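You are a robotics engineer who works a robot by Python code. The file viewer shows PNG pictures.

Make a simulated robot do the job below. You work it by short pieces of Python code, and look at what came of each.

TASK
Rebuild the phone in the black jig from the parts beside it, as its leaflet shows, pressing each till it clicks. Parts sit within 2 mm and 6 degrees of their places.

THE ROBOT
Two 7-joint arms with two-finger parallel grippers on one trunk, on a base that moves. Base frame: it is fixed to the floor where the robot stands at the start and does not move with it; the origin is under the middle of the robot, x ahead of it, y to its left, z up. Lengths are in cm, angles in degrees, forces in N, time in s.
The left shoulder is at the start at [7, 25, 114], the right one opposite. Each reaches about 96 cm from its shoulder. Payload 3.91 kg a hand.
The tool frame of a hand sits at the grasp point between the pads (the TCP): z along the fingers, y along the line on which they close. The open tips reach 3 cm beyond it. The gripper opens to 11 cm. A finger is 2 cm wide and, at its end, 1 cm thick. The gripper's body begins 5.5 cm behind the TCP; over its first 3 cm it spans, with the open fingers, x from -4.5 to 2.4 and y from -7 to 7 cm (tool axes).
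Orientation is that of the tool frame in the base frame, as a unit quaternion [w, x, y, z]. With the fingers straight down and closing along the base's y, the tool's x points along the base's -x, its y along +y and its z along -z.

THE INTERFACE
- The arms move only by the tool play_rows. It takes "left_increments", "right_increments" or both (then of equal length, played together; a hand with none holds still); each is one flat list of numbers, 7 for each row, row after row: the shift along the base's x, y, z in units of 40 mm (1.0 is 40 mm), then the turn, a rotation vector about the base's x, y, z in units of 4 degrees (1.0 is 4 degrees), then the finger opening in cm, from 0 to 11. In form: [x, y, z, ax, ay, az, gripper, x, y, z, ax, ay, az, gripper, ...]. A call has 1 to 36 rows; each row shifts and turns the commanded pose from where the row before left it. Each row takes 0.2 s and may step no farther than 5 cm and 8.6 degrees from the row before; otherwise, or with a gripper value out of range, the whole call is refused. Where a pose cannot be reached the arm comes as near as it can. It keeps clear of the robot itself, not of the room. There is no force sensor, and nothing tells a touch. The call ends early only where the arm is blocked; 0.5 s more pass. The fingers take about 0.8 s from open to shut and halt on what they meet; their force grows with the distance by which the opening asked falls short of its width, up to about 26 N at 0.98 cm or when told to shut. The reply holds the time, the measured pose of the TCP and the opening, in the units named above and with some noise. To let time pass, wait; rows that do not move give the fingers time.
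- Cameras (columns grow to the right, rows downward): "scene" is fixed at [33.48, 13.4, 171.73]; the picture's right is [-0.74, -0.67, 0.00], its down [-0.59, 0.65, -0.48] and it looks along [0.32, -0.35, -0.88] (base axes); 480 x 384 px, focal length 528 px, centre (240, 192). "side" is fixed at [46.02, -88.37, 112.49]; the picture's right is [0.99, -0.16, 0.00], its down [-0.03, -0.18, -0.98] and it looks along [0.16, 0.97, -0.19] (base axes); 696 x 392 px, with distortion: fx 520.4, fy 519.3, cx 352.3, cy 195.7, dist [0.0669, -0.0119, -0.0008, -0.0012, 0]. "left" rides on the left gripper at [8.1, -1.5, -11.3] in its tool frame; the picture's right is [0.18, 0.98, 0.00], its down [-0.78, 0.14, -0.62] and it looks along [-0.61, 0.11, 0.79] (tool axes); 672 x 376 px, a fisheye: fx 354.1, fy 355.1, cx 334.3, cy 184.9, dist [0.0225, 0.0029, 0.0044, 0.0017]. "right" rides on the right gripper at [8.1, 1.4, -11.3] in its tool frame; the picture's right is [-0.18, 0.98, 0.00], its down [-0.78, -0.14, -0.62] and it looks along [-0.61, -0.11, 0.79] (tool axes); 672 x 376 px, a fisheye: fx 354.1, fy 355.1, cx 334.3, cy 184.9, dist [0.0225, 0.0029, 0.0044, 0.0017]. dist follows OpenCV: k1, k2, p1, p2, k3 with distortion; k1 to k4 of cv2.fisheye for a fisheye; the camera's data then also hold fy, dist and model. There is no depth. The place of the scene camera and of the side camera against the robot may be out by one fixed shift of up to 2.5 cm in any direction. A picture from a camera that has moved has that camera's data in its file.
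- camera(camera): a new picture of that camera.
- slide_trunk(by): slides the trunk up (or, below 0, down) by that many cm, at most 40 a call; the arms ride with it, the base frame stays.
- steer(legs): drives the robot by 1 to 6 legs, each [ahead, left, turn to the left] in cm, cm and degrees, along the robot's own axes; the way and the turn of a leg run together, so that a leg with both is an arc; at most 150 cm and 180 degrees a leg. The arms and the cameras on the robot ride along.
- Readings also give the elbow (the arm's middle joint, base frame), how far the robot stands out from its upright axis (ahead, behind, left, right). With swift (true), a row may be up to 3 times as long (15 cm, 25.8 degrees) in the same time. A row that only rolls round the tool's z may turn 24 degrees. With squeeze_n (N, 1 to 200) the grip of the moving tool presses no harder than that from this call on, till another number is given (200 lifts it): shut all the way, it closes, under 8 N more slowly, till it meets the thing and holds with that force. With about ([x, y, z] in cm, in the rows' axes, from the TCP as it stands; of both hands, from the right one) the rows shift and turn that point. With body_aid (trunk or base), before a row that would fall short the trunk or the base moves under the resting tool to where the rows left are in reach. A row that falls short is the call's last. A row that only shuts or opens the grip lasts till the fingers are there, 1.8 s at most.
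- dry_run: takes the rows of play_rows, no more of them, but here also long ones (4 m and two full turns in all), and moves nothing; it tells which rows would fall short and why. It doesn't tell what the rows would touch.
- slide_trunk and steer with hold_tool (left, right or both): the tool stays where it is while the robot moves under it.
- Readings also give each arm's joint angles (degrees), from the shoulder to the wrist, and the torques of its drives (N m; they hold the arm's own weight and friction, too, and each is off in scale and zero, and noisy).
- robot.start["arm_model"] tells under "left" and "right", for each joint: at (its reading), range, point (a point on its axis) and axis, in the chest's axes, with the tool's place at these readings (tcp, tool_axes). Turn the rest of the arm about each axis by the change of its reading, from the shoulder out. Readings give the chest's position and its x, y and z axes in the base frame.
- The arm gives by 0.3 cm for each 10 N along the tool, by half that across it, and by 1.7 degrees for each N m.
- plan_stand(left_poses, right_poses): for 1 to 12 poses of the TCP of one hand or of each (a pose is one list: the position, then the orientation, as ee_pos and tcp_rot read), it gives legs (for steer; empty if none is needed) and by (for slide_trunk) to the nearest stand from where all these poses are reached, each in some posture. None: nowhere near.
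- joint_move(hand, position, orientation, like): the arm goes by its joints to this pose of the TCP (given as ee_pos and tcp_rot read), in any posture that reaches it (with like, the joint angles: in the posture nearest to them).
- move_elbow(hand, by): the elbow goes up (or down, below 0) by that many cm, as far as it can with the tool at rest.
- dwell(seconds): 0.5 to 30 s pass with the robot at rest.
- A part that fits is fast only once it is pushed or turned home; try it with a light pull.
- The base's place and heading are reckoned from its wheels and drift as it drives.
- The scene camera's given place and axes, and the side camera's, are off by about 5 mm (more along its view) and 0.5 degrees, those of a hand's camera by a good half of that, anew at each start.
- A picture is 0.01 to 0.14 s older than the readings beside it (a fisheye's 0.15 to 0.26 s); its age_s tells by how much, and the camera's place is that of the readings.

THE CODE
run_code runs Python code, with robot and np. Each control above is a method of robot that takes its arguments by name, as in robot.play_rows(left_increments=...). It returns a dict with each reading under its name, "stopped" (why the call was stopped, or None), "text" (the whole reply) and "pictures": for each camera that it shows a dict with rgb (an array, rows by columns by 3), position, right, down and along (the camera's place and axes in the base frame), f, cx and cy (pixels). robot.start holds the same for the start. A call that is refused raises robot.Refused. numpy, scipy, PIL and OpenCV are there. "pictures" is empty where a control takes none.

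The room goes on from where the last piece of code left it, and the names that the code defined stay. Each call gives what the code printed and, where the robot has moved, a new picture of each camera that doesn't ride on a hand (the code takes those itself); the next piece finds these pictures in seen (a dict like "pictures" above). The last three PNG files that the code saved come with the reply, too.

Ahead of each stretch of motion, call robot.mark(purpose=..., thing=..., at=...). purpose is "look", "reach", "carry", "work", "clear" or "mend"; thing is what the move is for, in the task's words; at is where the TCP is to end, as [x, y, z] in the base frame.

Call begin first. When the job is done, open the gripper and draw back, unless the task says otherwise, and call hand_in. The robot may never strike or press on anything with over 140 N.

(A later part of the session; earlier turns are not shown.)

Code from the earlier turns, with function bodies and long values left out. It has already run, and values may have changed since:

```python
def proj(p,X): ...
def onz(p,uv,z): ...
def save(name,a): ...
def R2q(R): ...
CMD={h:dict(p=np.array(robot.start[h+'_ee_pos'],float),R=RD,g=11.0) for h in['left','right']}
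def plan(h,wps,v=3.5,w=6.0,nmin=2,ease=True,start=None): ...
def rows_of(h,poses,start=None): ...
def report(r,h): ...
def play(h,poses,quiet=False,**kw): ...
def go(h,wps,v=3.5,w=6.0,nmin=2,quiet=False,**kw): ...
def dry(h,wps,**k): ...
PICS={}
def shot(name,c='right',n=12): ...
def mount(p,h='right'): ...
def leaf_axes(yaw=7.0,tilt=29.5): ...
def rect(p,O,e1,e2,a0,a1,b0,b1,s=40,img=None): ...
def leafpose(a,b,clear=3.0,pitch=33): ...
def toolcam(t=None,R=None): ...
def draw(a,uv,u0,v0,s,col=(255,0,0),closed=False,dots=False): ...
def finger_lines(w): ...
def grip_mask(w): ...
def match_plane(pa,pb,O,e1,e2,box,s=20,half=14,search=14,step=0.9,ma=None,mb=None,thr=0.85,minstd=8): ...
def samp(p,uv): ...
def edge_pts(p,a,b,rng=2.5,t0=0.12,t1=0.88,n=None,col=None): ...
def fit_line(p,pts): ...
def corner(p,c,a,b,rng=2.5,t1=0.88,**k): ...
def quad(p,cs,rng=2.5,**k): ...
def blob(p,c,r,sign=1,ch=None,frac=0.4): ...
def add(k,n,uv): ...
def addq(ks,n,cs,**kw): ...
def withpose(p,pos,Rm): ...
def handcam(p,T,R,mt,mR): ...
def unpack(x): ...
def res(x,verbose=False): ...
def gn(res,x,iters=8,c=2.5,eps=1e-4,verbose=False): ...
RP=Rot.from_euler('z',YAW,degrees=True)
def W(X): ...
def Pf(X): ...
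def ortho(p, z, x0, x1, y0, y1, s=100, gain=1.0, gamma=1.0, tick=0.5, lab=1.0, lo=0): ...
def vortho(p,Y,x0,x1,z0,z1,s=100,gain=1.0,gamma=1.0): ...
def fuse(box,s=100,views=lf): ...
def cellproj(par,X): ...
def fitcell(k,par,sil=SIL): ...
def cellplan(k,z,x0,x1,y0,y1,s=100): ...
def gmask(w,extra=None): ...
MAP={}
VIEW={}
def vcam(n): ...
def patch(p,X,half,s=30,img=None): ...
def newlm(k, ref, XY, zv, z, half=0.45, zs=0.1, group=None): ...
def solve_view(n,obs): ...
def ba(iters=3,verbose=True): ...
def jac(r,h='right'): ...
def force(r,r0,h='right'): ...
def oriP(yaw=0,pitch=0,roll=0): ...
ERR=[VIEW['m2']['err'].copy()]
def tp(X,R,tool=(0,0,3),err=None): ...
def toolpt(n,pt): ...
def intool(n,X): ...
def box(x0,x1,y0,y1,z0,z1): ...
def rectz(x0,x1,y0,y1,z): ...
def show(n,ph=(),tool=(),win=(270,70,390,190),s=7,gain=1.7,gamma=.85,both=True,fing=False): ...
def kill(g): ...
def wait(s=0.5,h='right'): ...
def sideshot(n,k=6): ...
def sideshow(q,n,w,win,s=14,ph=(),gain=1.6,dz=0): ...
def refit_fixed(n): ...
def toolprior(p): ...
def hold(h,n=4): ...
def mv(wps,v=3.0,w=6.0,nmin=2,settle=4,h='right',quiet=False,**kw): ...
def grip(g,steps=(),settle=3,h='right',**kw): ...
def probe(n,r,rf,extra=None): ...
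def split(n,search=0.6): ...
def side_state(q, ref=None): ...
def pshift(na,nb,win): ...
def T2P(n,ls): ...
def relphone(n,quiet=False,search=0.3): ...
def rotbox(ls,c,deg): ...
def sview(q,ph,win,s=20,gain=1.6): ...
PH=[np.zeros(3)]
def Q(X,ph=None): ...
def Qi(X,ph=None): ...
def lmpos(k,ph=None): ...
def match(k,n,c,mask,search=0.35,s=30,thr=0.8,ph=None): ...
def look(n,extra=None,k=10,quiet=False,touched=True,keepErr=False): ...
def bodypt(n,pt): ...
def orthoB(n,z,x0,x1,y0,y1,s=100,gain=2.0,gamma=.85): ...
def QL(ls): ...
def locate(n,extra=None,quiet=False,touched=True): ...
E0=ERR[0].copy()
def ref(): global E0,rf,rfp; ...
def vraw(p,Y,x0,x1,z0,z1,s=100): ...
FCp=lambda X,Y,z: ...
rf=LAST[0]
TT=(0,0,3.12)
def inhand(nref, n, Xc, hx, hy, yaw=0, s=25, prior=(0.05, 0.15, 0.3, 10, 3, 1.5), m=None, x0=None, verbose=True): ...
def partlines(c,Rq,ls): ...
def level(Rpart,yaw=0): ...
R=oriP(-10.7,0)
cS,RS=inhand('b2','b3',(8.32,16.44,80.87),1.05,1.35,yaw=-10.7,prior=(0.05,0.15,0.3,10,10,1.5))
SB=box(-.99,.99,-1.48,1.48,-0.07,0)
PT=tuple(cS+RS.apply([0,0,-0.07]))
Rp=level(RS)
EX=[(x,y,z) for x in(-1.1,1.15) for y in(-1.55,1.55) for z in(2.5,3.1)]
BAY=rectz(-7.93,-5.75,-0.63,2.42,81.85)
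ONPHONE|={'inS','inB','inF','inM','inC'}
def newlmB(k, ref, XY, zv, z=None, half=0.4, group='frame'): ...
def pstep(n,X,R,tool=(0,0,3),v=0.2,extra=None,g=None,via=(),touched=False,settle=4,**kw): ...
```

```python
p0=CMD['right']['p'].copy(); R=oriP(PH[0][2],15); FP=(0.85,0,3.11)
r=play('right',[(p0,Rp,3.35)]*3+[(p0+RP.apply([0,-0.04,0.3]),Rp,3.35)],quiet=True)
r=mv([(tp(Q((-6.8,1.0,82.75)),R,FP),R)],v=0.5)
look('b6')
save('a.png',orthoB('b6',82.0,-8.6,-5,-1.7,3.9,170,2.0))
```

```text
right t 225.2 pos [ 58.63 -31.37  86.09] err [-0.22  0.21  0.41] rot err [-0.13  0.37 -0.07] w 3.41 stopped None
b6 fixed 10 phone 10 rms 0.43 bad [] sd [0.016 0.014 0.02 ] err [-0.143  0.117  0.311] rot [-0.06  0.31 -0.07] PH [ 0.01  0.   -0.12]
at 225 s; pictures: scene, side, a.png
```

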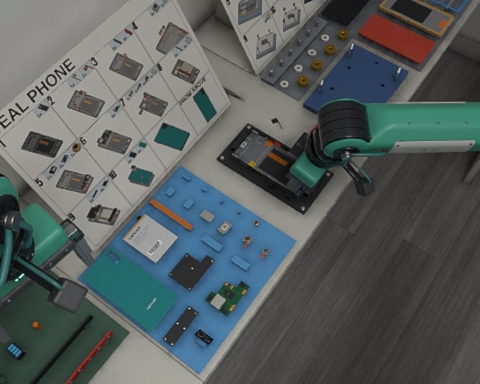

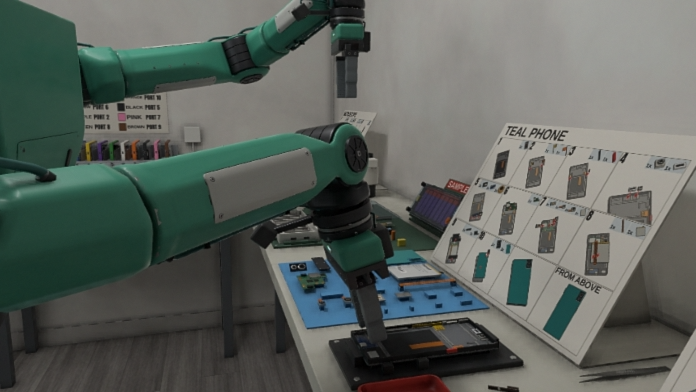

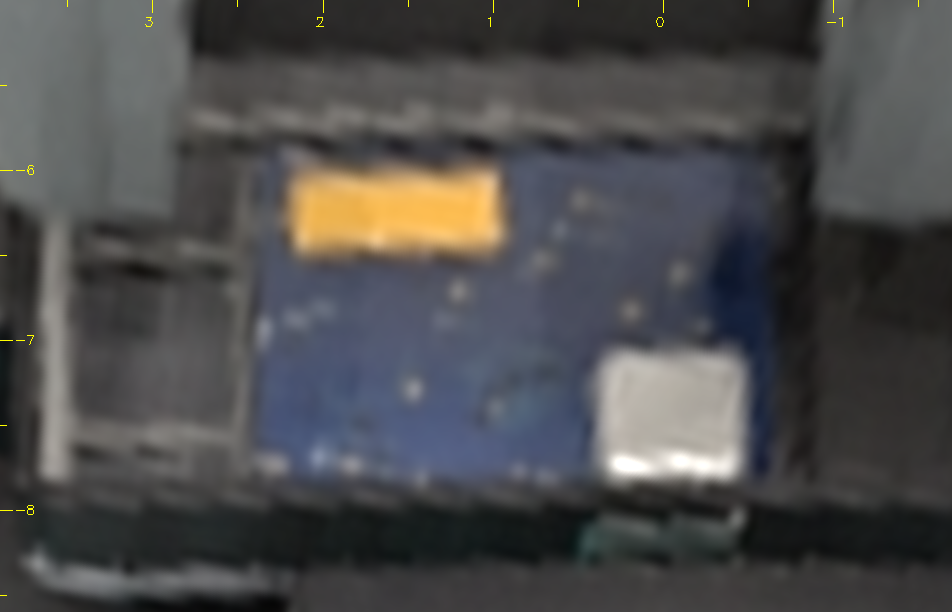

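```python
ref()
robot.mark(purpose='work',thing='sub-board',at=list(tp(Q((-6.8,1.0,81.9)),R,FP)))
r=mv([(tp(Q((-6.8,1.0,82.55)),R,FP),R,0.0,0.1)],settle=1,quiet=True,squeeze_n=12)
r=pstep('b7',(-6.8,1.0,81.4),R,FP,v=0.25)
q=sideshot('side_b7'); print(side_state(q))
save('a.png',np.vstack([orthoB(n,82.0,-8.4,-5.4,-1.7,3.9,170,2.0) for n in('b6','b7')]))
```

```text
b7 cmd [-6.8  1.  81.4] F [-1.5 -1.1  7. ] pt on body [-6.841  0.892 81.759] w 0.0 PH [ 0.02  0.01 -0.15] n 17 
{'Lnear': -0.001, 'Lmid': 0.007, 'Lfar': 0.0, 'Rnear': 0.142, 'Rfar': 0.006, 'matedge': 0.007}
at 230 s; pictures: scene, side, a.png
```

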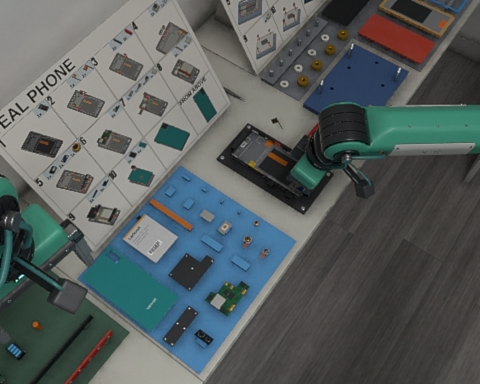

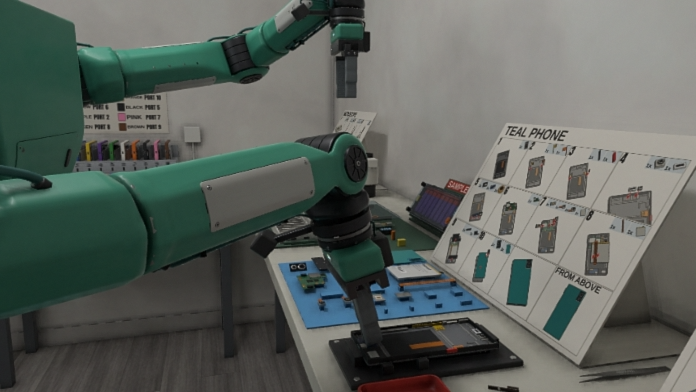

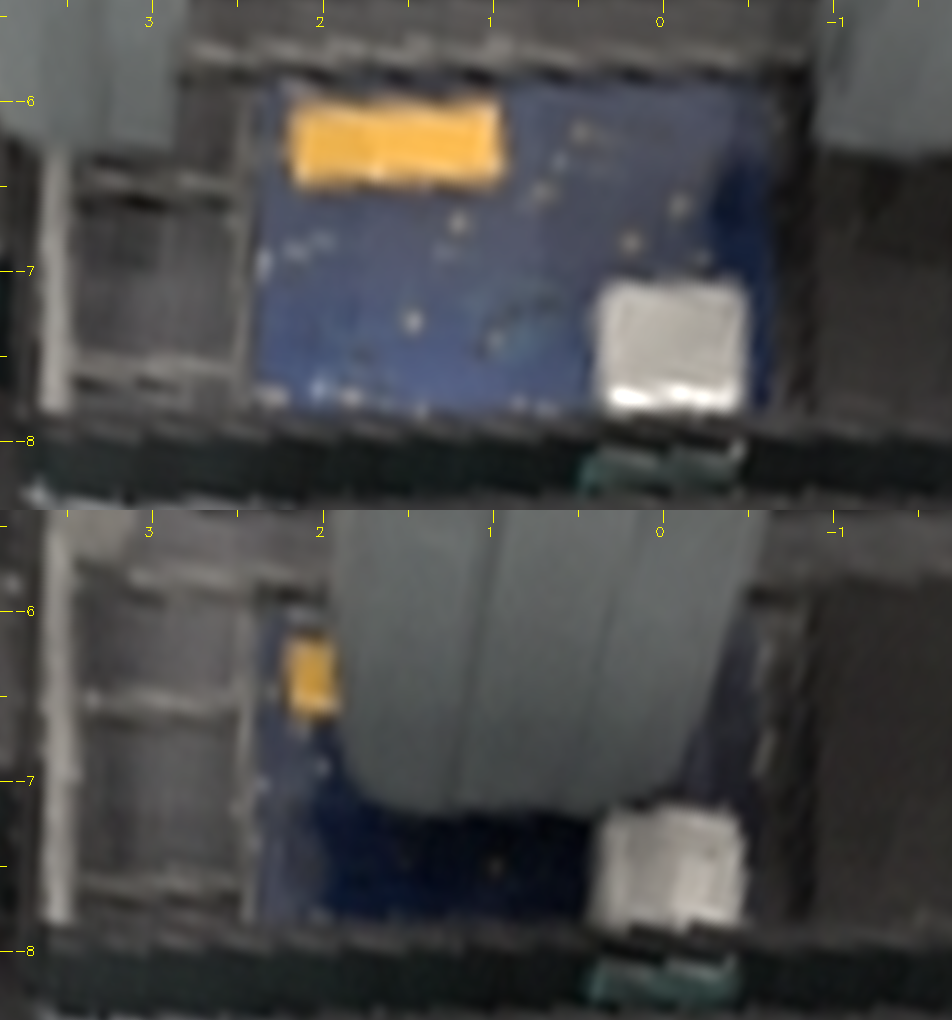

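```python
r=mv([(tp(Q((-6.8,1.0,81.25)),R,FP,err=E0),R)],v=0.2,settle=1,quiet=True)
R0=oriP(0,0)
robot.mark(purpose='reach',thing='vibration motor',at=list(tp((-4.33,12.51,80.9),R0,TT)))
r=mv([(tp(Q((-6.8,1.0,82.8)),R,FP,err=E0),R,None,0.7),(tp((-4.8,9.5,83.2),R0),R0,1.8,3.0),(tp((-4.33,12.51,82.0),R0),R0,1.8,1.5)])
look('v1'); q=sideshot('side_v1',10)
save('a.png',np.vstack([orthoB(n,81.87,-8.4,-5.4,-3.9,3.9,150,2.0) for n in('b6','b7','v1')]))
save('b.png',np.hstack([ortho(vcam(n),81.05,-5.5,-3.2,11.4,13.6,200,1.6,.9) for n in('v1','f1','s4')]+[vortho(PICS['side_s8'],12.51,-5.5,-3.2,79.6,81.9,200,1.8,.9)]))
```

```text
right t 233.9 pos [ 59.73 -19.99  85.18] err [-0.33 -0.01  0.49] rot err [-0.01  0.11 -0.24] w 1.75 stopped None
v1 fixed 10 phone 11 rms 0.31 bad ['tcC', 'usb', 'cL2'] sd [0.011 0.014 0.013] err [-0.168  0.081  0.382] rot [ 0.08  0.07 -0.15] PH [0.   0.02 0.23]
at 234 s; pictures: scene, side, a.png, b.png
```

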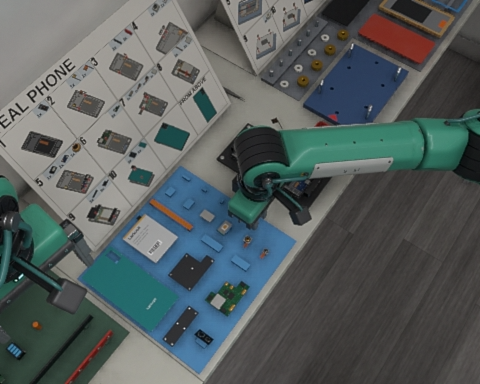

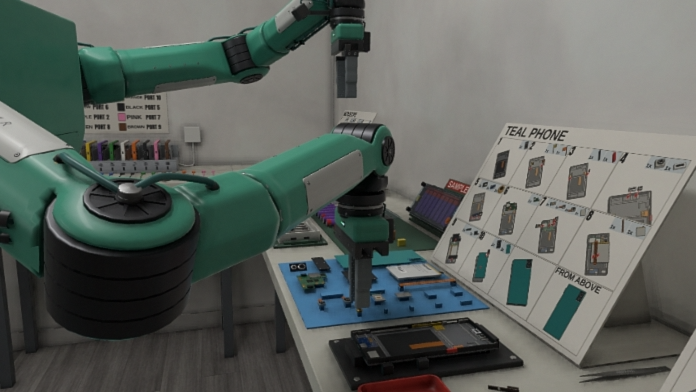

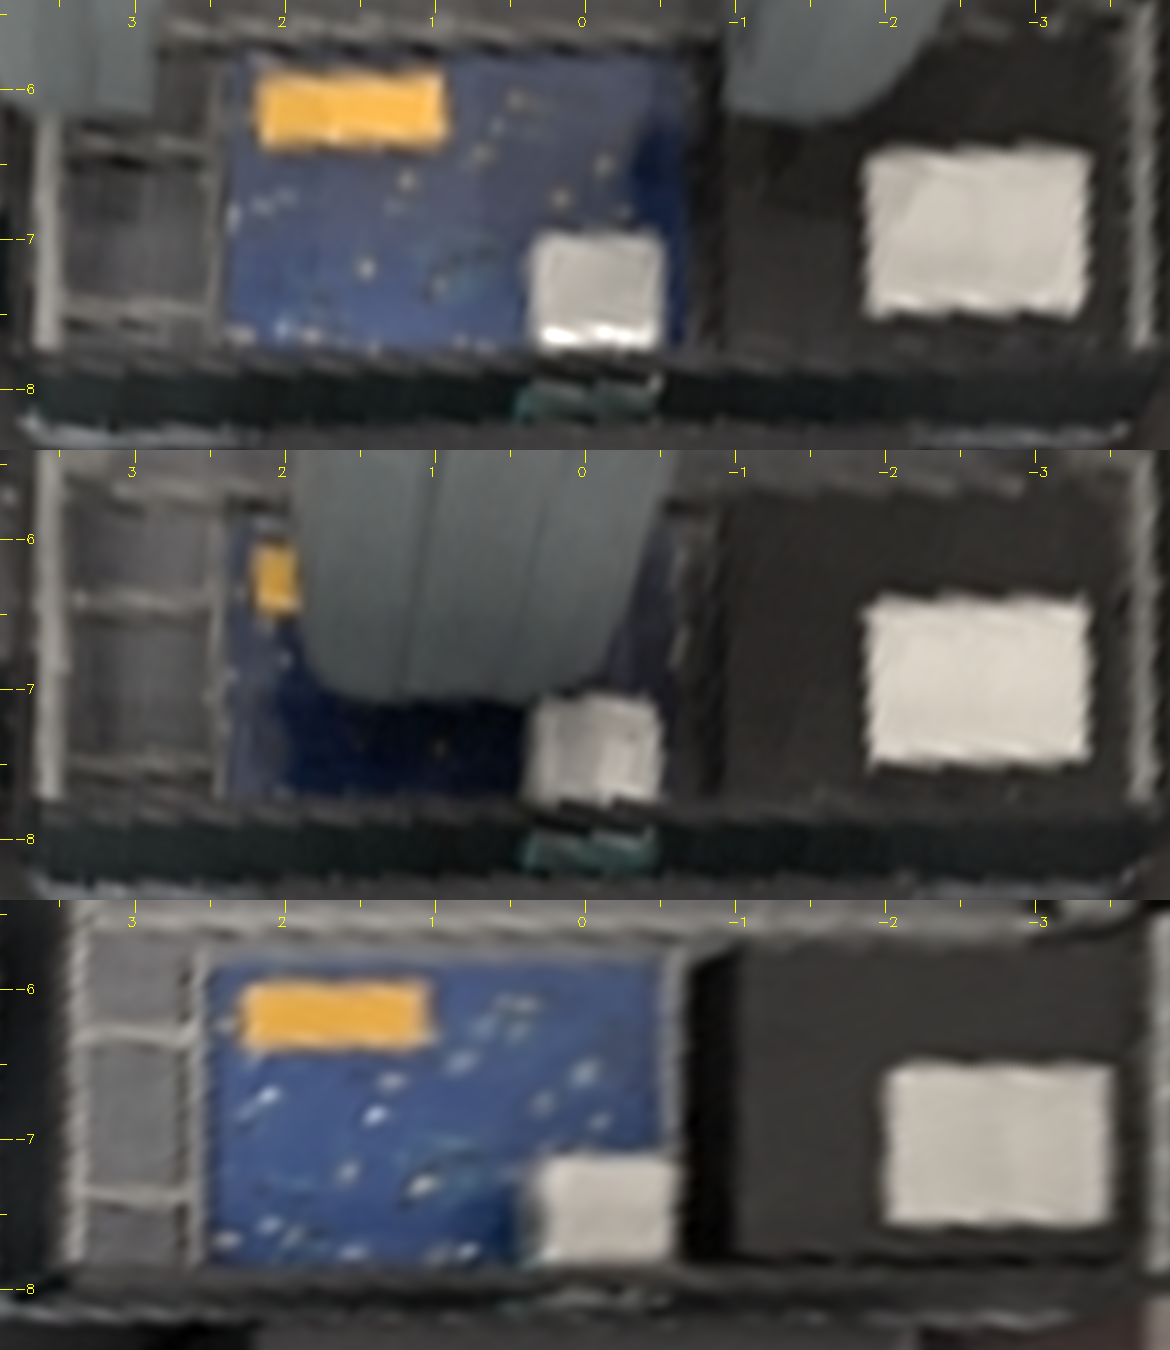

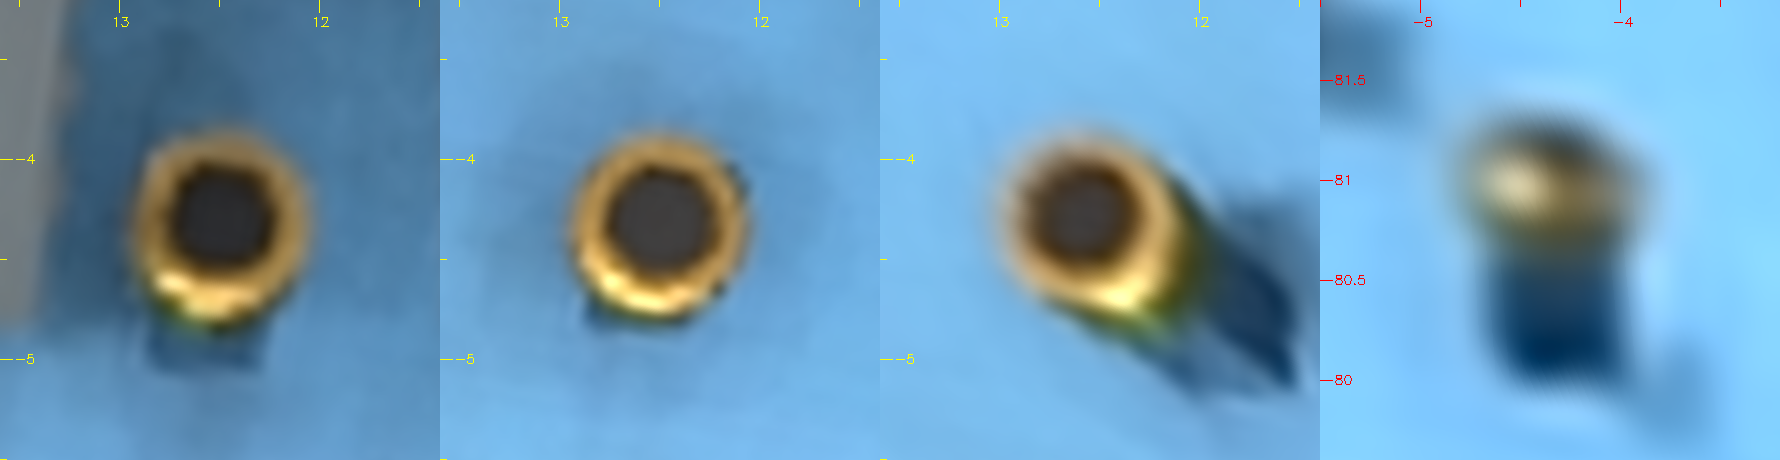

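```python
R=R0; TG=(0.4,0,3.12)
r=mv([(tp((-4.34,12.50,80.93),R,TG),R)],v=0.6,settle=3,quiet=True)
look('v2'); print(intool('v2',(-4.34,12.50,81.12)).round(2))
def circ(c,rad,n=24): t=np.linspace(0,2*np.pi,n+1); return [np.array(c)+rad*np.stack([np.cos(t),np.sin(t),0*t],1)]
save('a.png',show('v2',circ((-4.34,12.5,81.1),.45)+circ((-4.34,12.5,80.8),.45),win=(295,95,365,155),s=10,gain=1.7,fing=True))
```

```text
v2 fixed 7 phone 10 rms 0.22 bad ['mtail', 'tcC', 'cNR', 'usb', 'cL2'] sd [0.011 0.013 0.013] err [-0.217  0.112  0.378] rot [ 0.03  0.08 -0.14] PH [0.   0.02 0.33]
[ 0.35 -0.03  2.93]
at 235 s; pictures: scene, side, a.png
```

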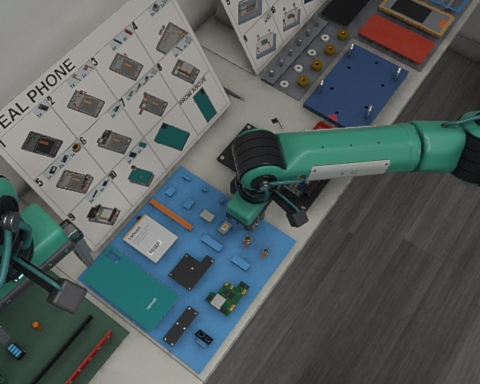

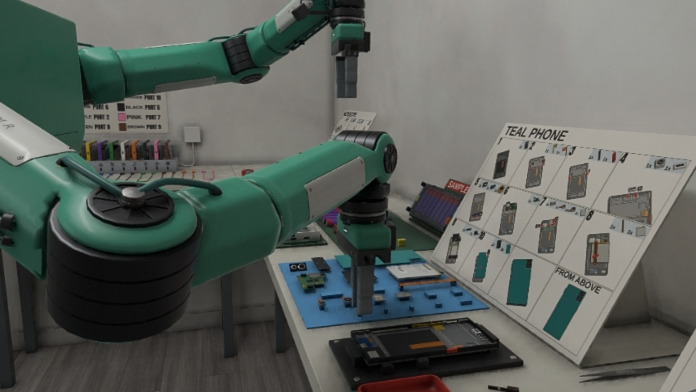

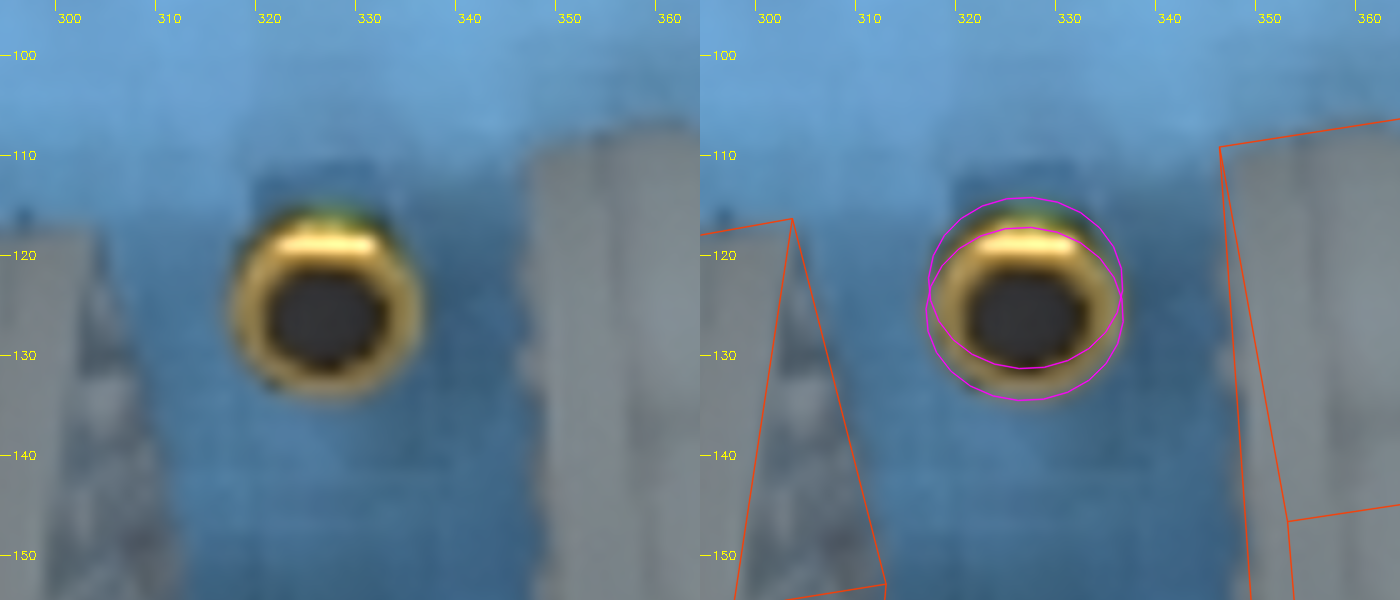

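```python
r=grip(0,settle=3,squeeze_n=5)
kill('motor')
for k in('nA','nB','nC','nD'): MAP[k]['alive']=False
shot('v3',n=8); VIEW['v3']=dict(VIEW['v2'],w=r['right_width']+0.2)
MT=circ((0.35,0,2.95),.45)+circ((0.35,0,3.25),.45); PT=(0.35,0,3.25); EX=[(x,y,z) for x in(-.2,.9) for y in(-.5,.5) for z in(2.8,3.3)]
a=show('v3',(),MT,win=(295,95,365,155),s=9,gain=1.9,fing=True)
if 0.7<r['right_width']<1.0:
    Rp=oriP(0,0)
    robot.mark(purpose='carry',thing='vibration motor',at=list(tp(Q((-6.82,3.0,82.17)),Rp,PT)))
    r=mv([(tp((-4.34,12.45,81.7),R,PT),R,None,1.0),(tp((-4.8,10.5,83.1),R,PT),R,None,2.3),(tp(Q((-6.6,3.8,83.1)),Rp,PT),Rp,None,3.0),(tp(Q((-6.82,3.0,82.7)),Rp,PT),Rp,None,1.0)])
    look('v4',extra=EX); print('part',bodypt('v4',PT).round(3))
    BAY=rectz(-7.3,-6.33,2.52,3.5,81.85)
    save('a.png',np.vstack([a,show('v4',QL(BAY),MT,win=(295,95,365,155),s=9,gain=2.2,fing=True)]))
else: save('a.png',a)
```

```text
right t 237.0 pos [ 60.17 -19.73  84.23] err [-0.3   0.18  0.56] rot err [ 0.1   0.23 -0.24] w 0.77 stopped None
right t 239.7 pos [ 58.76 -29.63  86.1 ] err [-0.26  0.05  0.53] rot err [ 0.1   0.23 -0.24] w 0.77 stopped None
v4 fixed 9 phone 8 rms 0.23 bad ['tcC'] sd [0.015 0.016 0.022] err [-0.178  0.084  0.364] rot [ 0.08  0.2  -0.15] PH [0.01 0.09 0.34]
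part [-6.797  2.911 82.688]
at 240 s; pictures: scene, side, a.png
```

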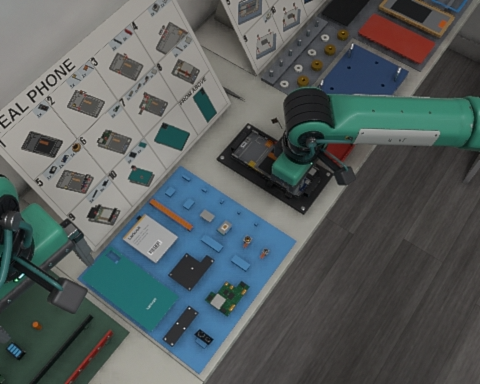

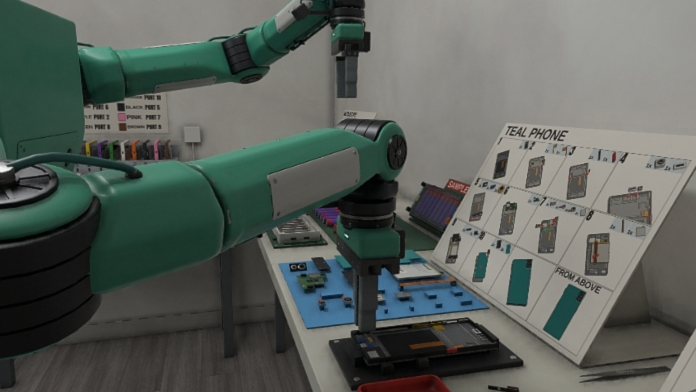

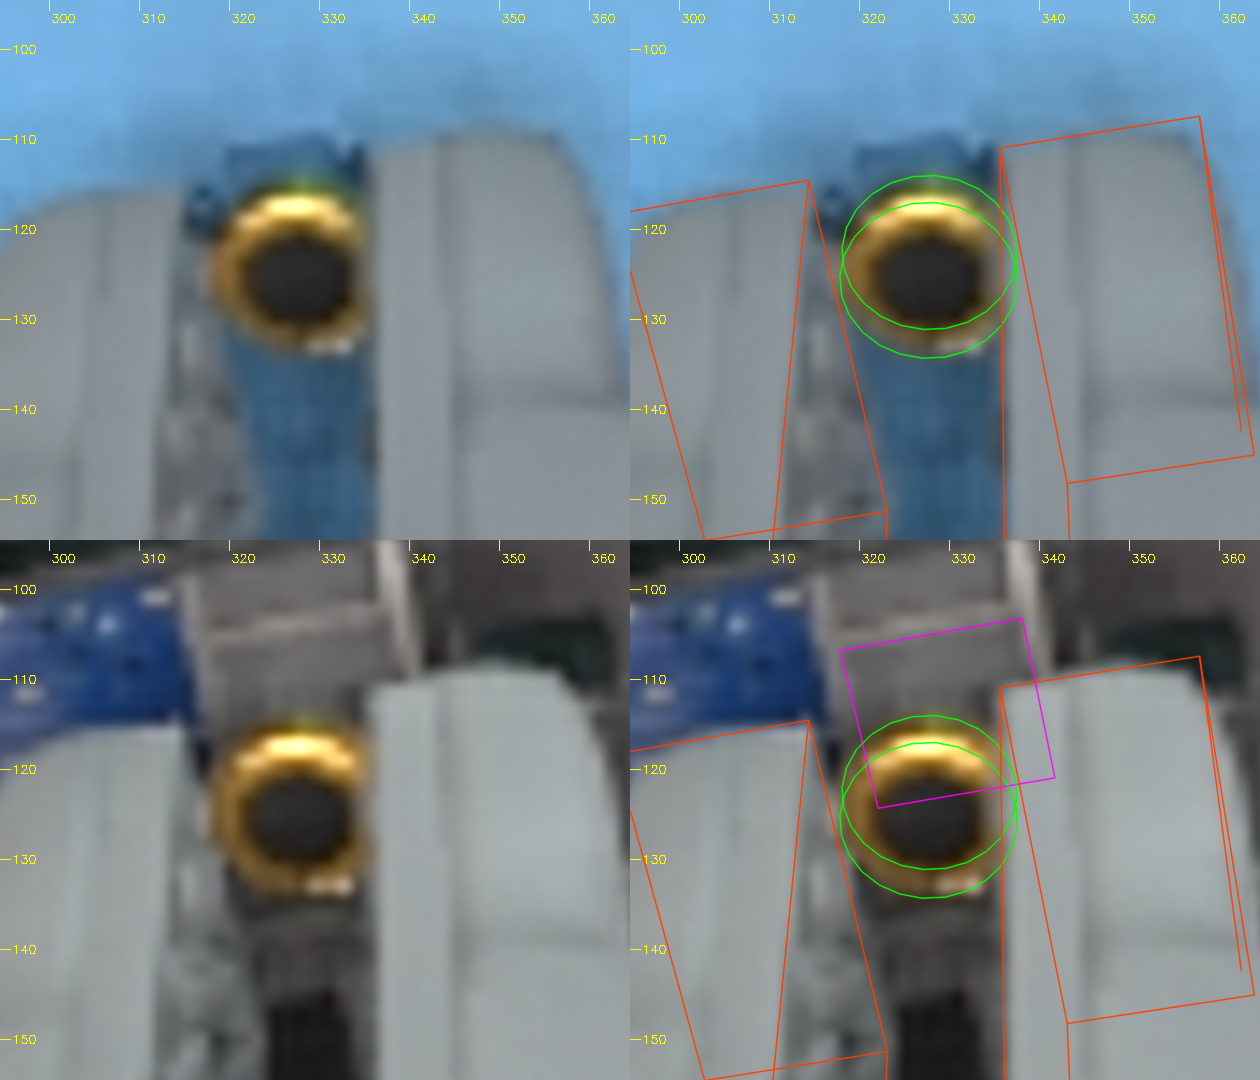

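```python
ref(); PT=(0.37,0,3.25)
r=pstep('v5',(-6.82,2.99,82.19),Rp,PT,v=0.25,extra=EX)
save('a.png',show('v5',QL(BAY+rectz(-7.93,-5.6,3.5,3.62,82.1)),MT,win=(295,90,365,150),s=10,gain=2.2))
```

```text
v5 cmd [-6.82  2.99 82.19] F [0.6 1.1 0.1] pt on body [-6.763  2.936 82.176] w 0.77 PH [0.01 0.09 0.33] n 16
at 242 s; pictures: scene, side, a.png
```

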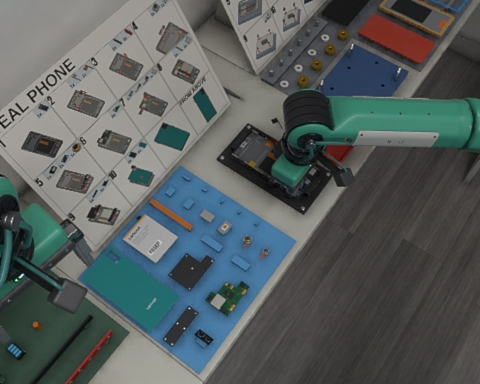

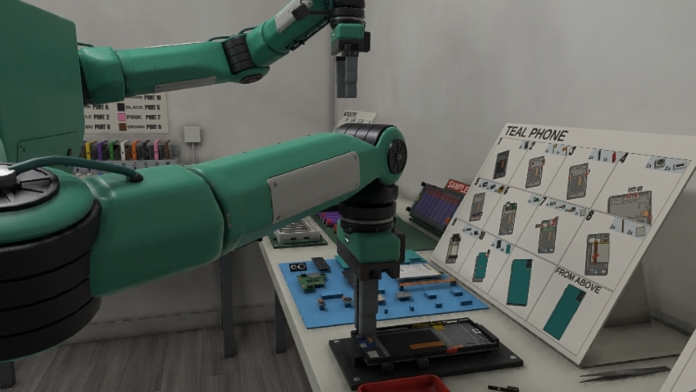

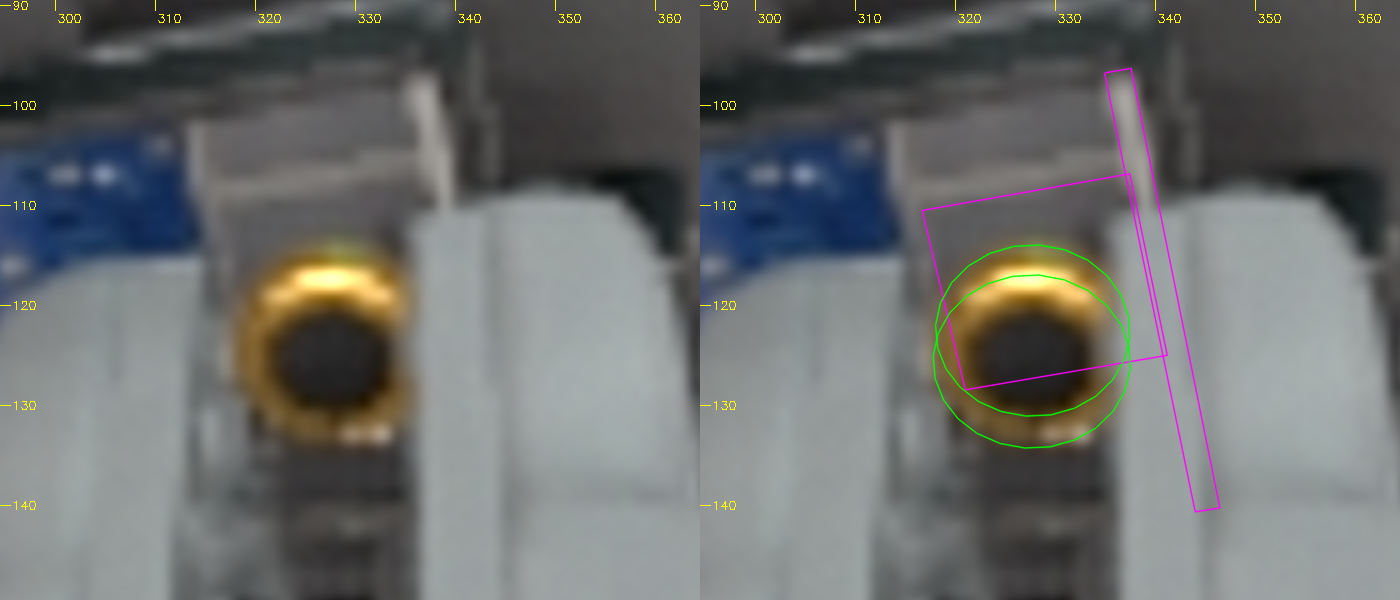

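```python
p0=CMD['right']['p']+RP.apply([-0.08,0.07,0.0])
r=play('right',[(p0,Rp,0)]*4+[(p0,Rp,1.4)]*3+[(p0+[0,0,0.25],Rp,1.4)]*5)
look('v6',touched=False)
save('a.png',orthoB('v6',82.1,-8.4,-5.4,1.5,4.3,280,2.0))
```

```text
right t 244.3 pos [ 58.76 -29.5   85.81] err [-0.15  0.03  0.48] rot err [ 0.22  0.24 -0.24] w 1.4 stopped None
v6 fixed 10 phone 8 rms 0.32 bad ['tcC'] sd [0.013 0.014 0.02 ] err [-0.077  0.044  0.251] rot [ 0.19  0.26 -0.13] PH [0.   0.09 0.29]
at 244 s; pictures: scene, side, a.png
```

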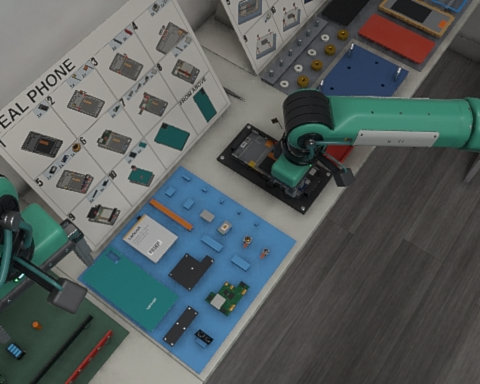

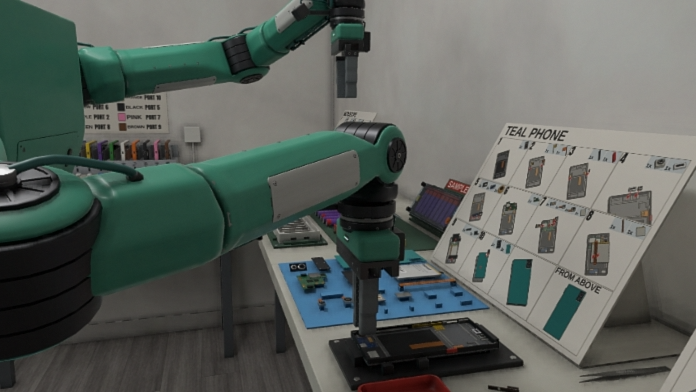

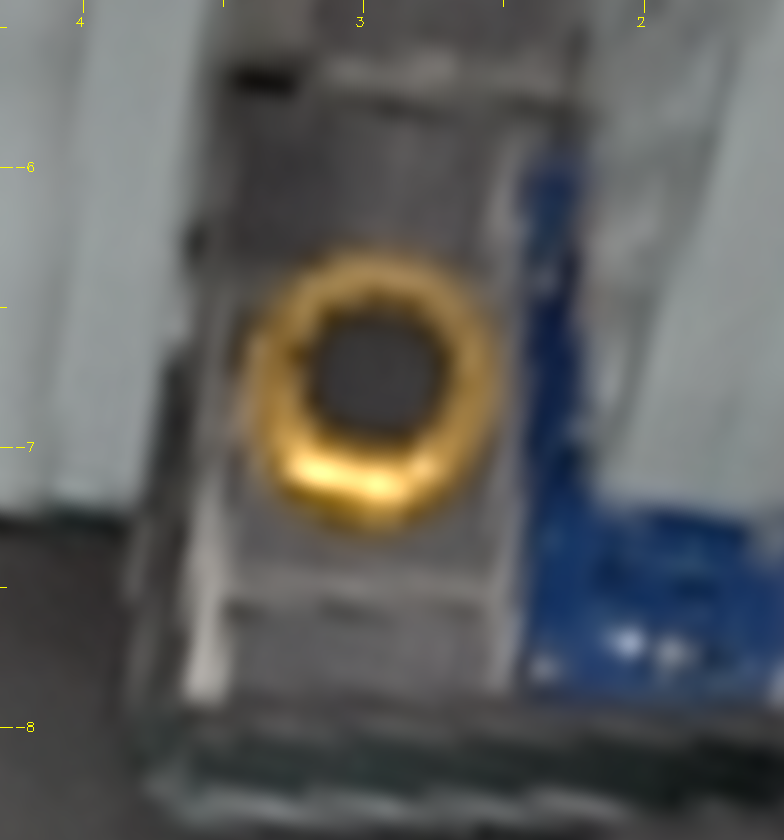

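```python
save('a.png',np.vstack([np.hstack([ortho(vcam(n),z,-8.5,-4,2.5,6,100,3.0,.8) for n in('s8','b6','v1','e7')]) for z in(81.5,81.9)]))
```

```text
at 244 s; pictures: a.png
```

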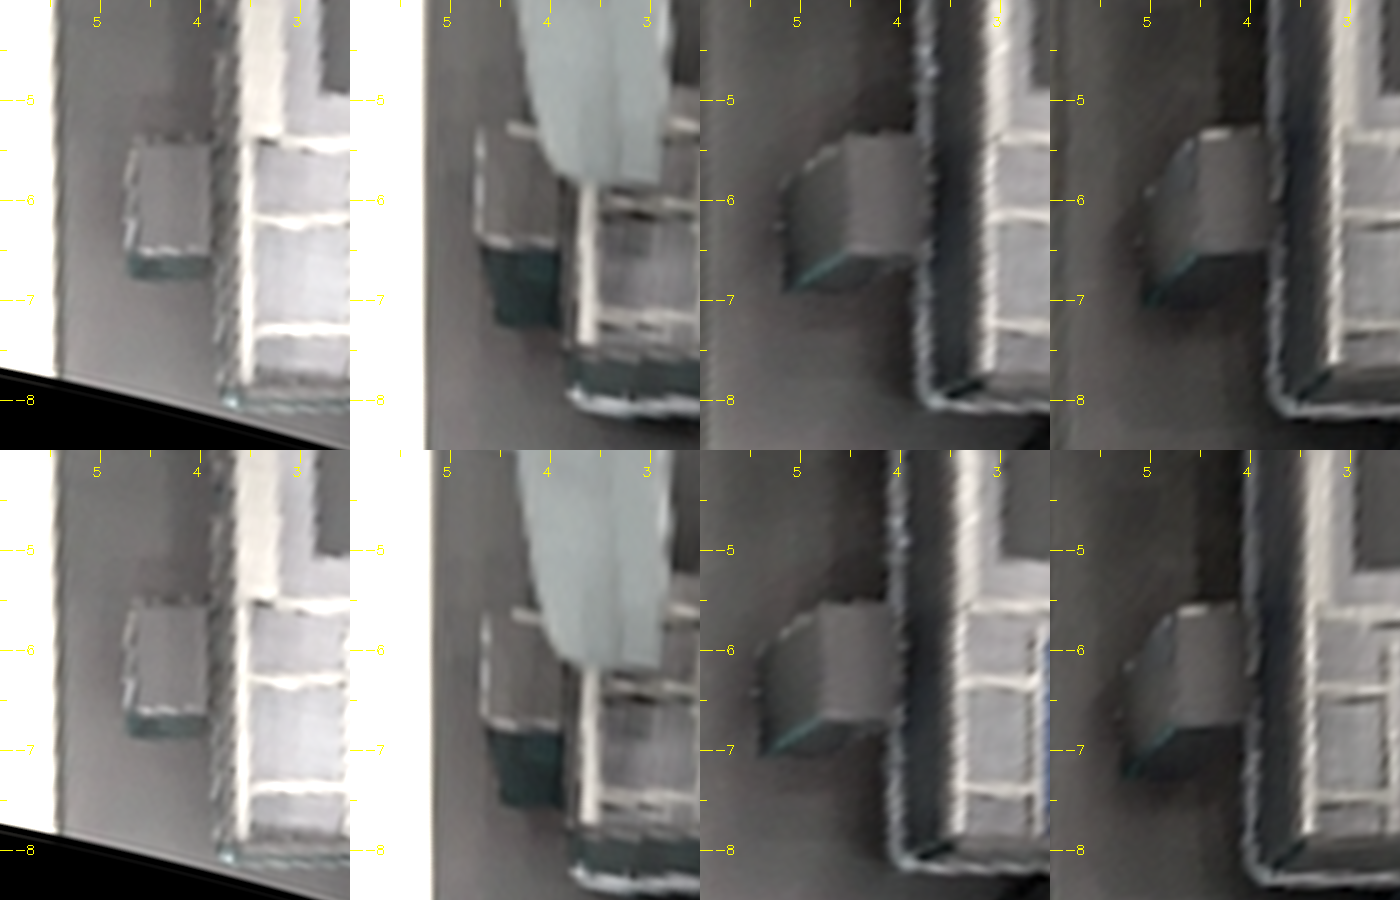

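```python
ref(); Rp=oriP(PH[0][2],0); FP=(0.1,-1.08,3.12)
robot.mark(purpose='work',thing='vibration motor',at=list(tp(Q((-6.82,2.98,81.95)),Rp,FP)))
r=pstep('v7',(-6.82,2.98,81.5),Rp,FP,v=0.2,via=[((-6.76,2.92,82.5),0.5),((-6.76,2.92,82.15),0.25),((-6.82,2.98,82.0),0.15)],touched=True)
q=sideshot('side_v7'); print(side_state(q))
save('a.png',orthoB('v7',82.0,-8.4,-5.4,1.0,5.3,220,2.0))
```

```text
v7 cmd [-6.82  2.98 81.5 ] F [-1.5 -1.4  6.3] pt on body [-6.969  3.046 81.93 ] w 1.41 PH [0.02 0.1  0.37] n 16 
{'Lnear': -0.022, 'Lmid': 0.006, 'Lfar': -0.001, 'Rnear': 0.135, 'Rfar': 0.017, 'matedge': 0.007}
at 248 s; pictures: scene, side, a.png
```

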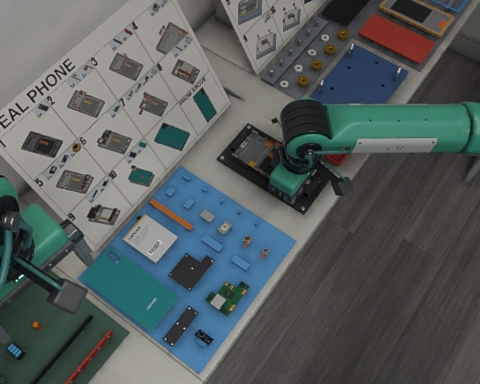

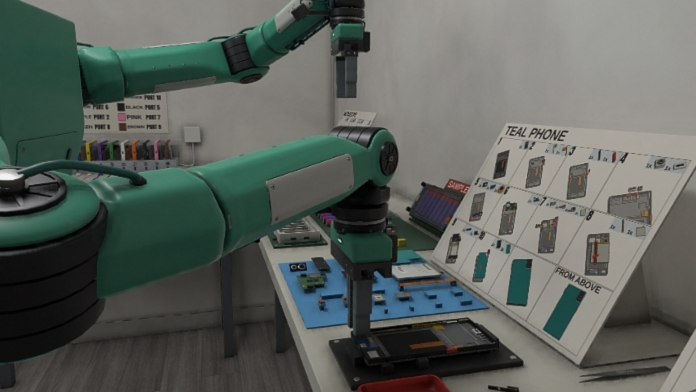

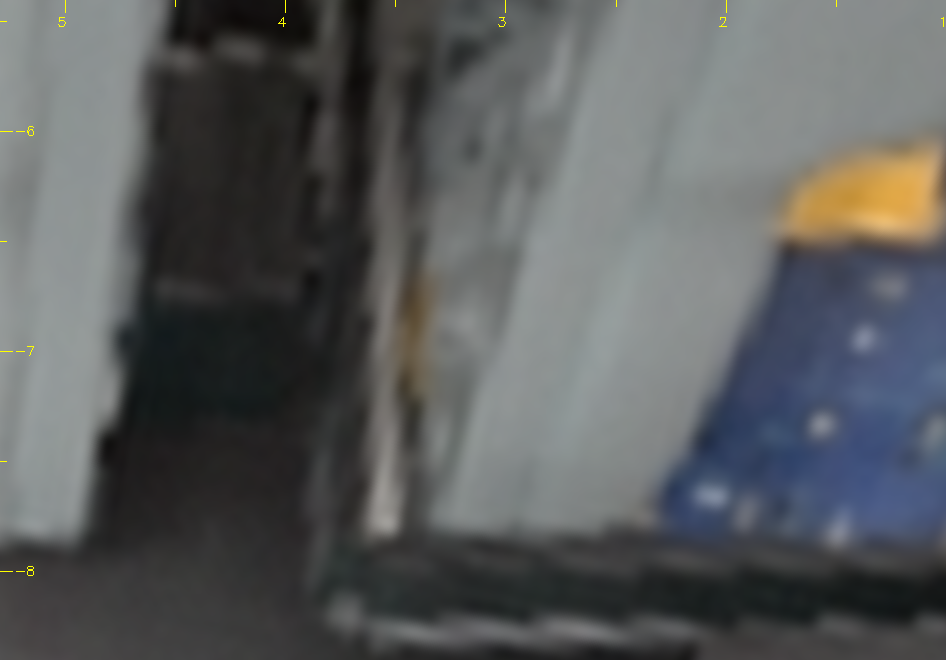

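```python
r=mv([(tp(Q((-6.80,2.98,81.35)),Rp,FP,err=E0),Rp)],v=0.2,settle=1,quiet=True)
R0=oriP(0,0)
robot.mark(purpose='clear',thing='vibration motor',at=list(tp((-7.3,10,83.5),R0)))
r=mv([(tp(Q((-6.76,2.96,82.7)),Rp,FP,err=E0),Rp,None,0.7),(tp((-7.3,10,83.5),R0),R0,3.0,3.0)])
look('v8')
save('a.png',np.hstack([orthoB(n,81.98,-8.4,-5.4,1.5,4.3,250,2.0) for n in('v6','v8')]))
save('b.png',np.hstack([ortho(vcam(n),80.9,-12,-6,22.5,30.3,100,1.7,.9) for n in('e7','e10')]))
save('c.png',np.hstack([cellplan(7,81.9,1.5,8.8,-4.3,4.6,90),cellplan(8,81.9,1.5,8.8,-4.3,4.6,90)]))
```

```text
right t 250.6 pos [ 57.16 -22.67  86.81] err [-0.14  0.06  0.56] rot err [-0.01  0.11 -0.01] w 2.99 stopped None
v8 fixed 10 phone 10 rms 0.35 bad ['usb', 'cL2'] sd [0.014 0.017 0.017] err [-0.135  0.072  0.326] rot [0.03 0.09 0.02] PH [0.   0.06 0.28]
at 251 s; pictures: scene, side, a.png, b.png, c.png
```

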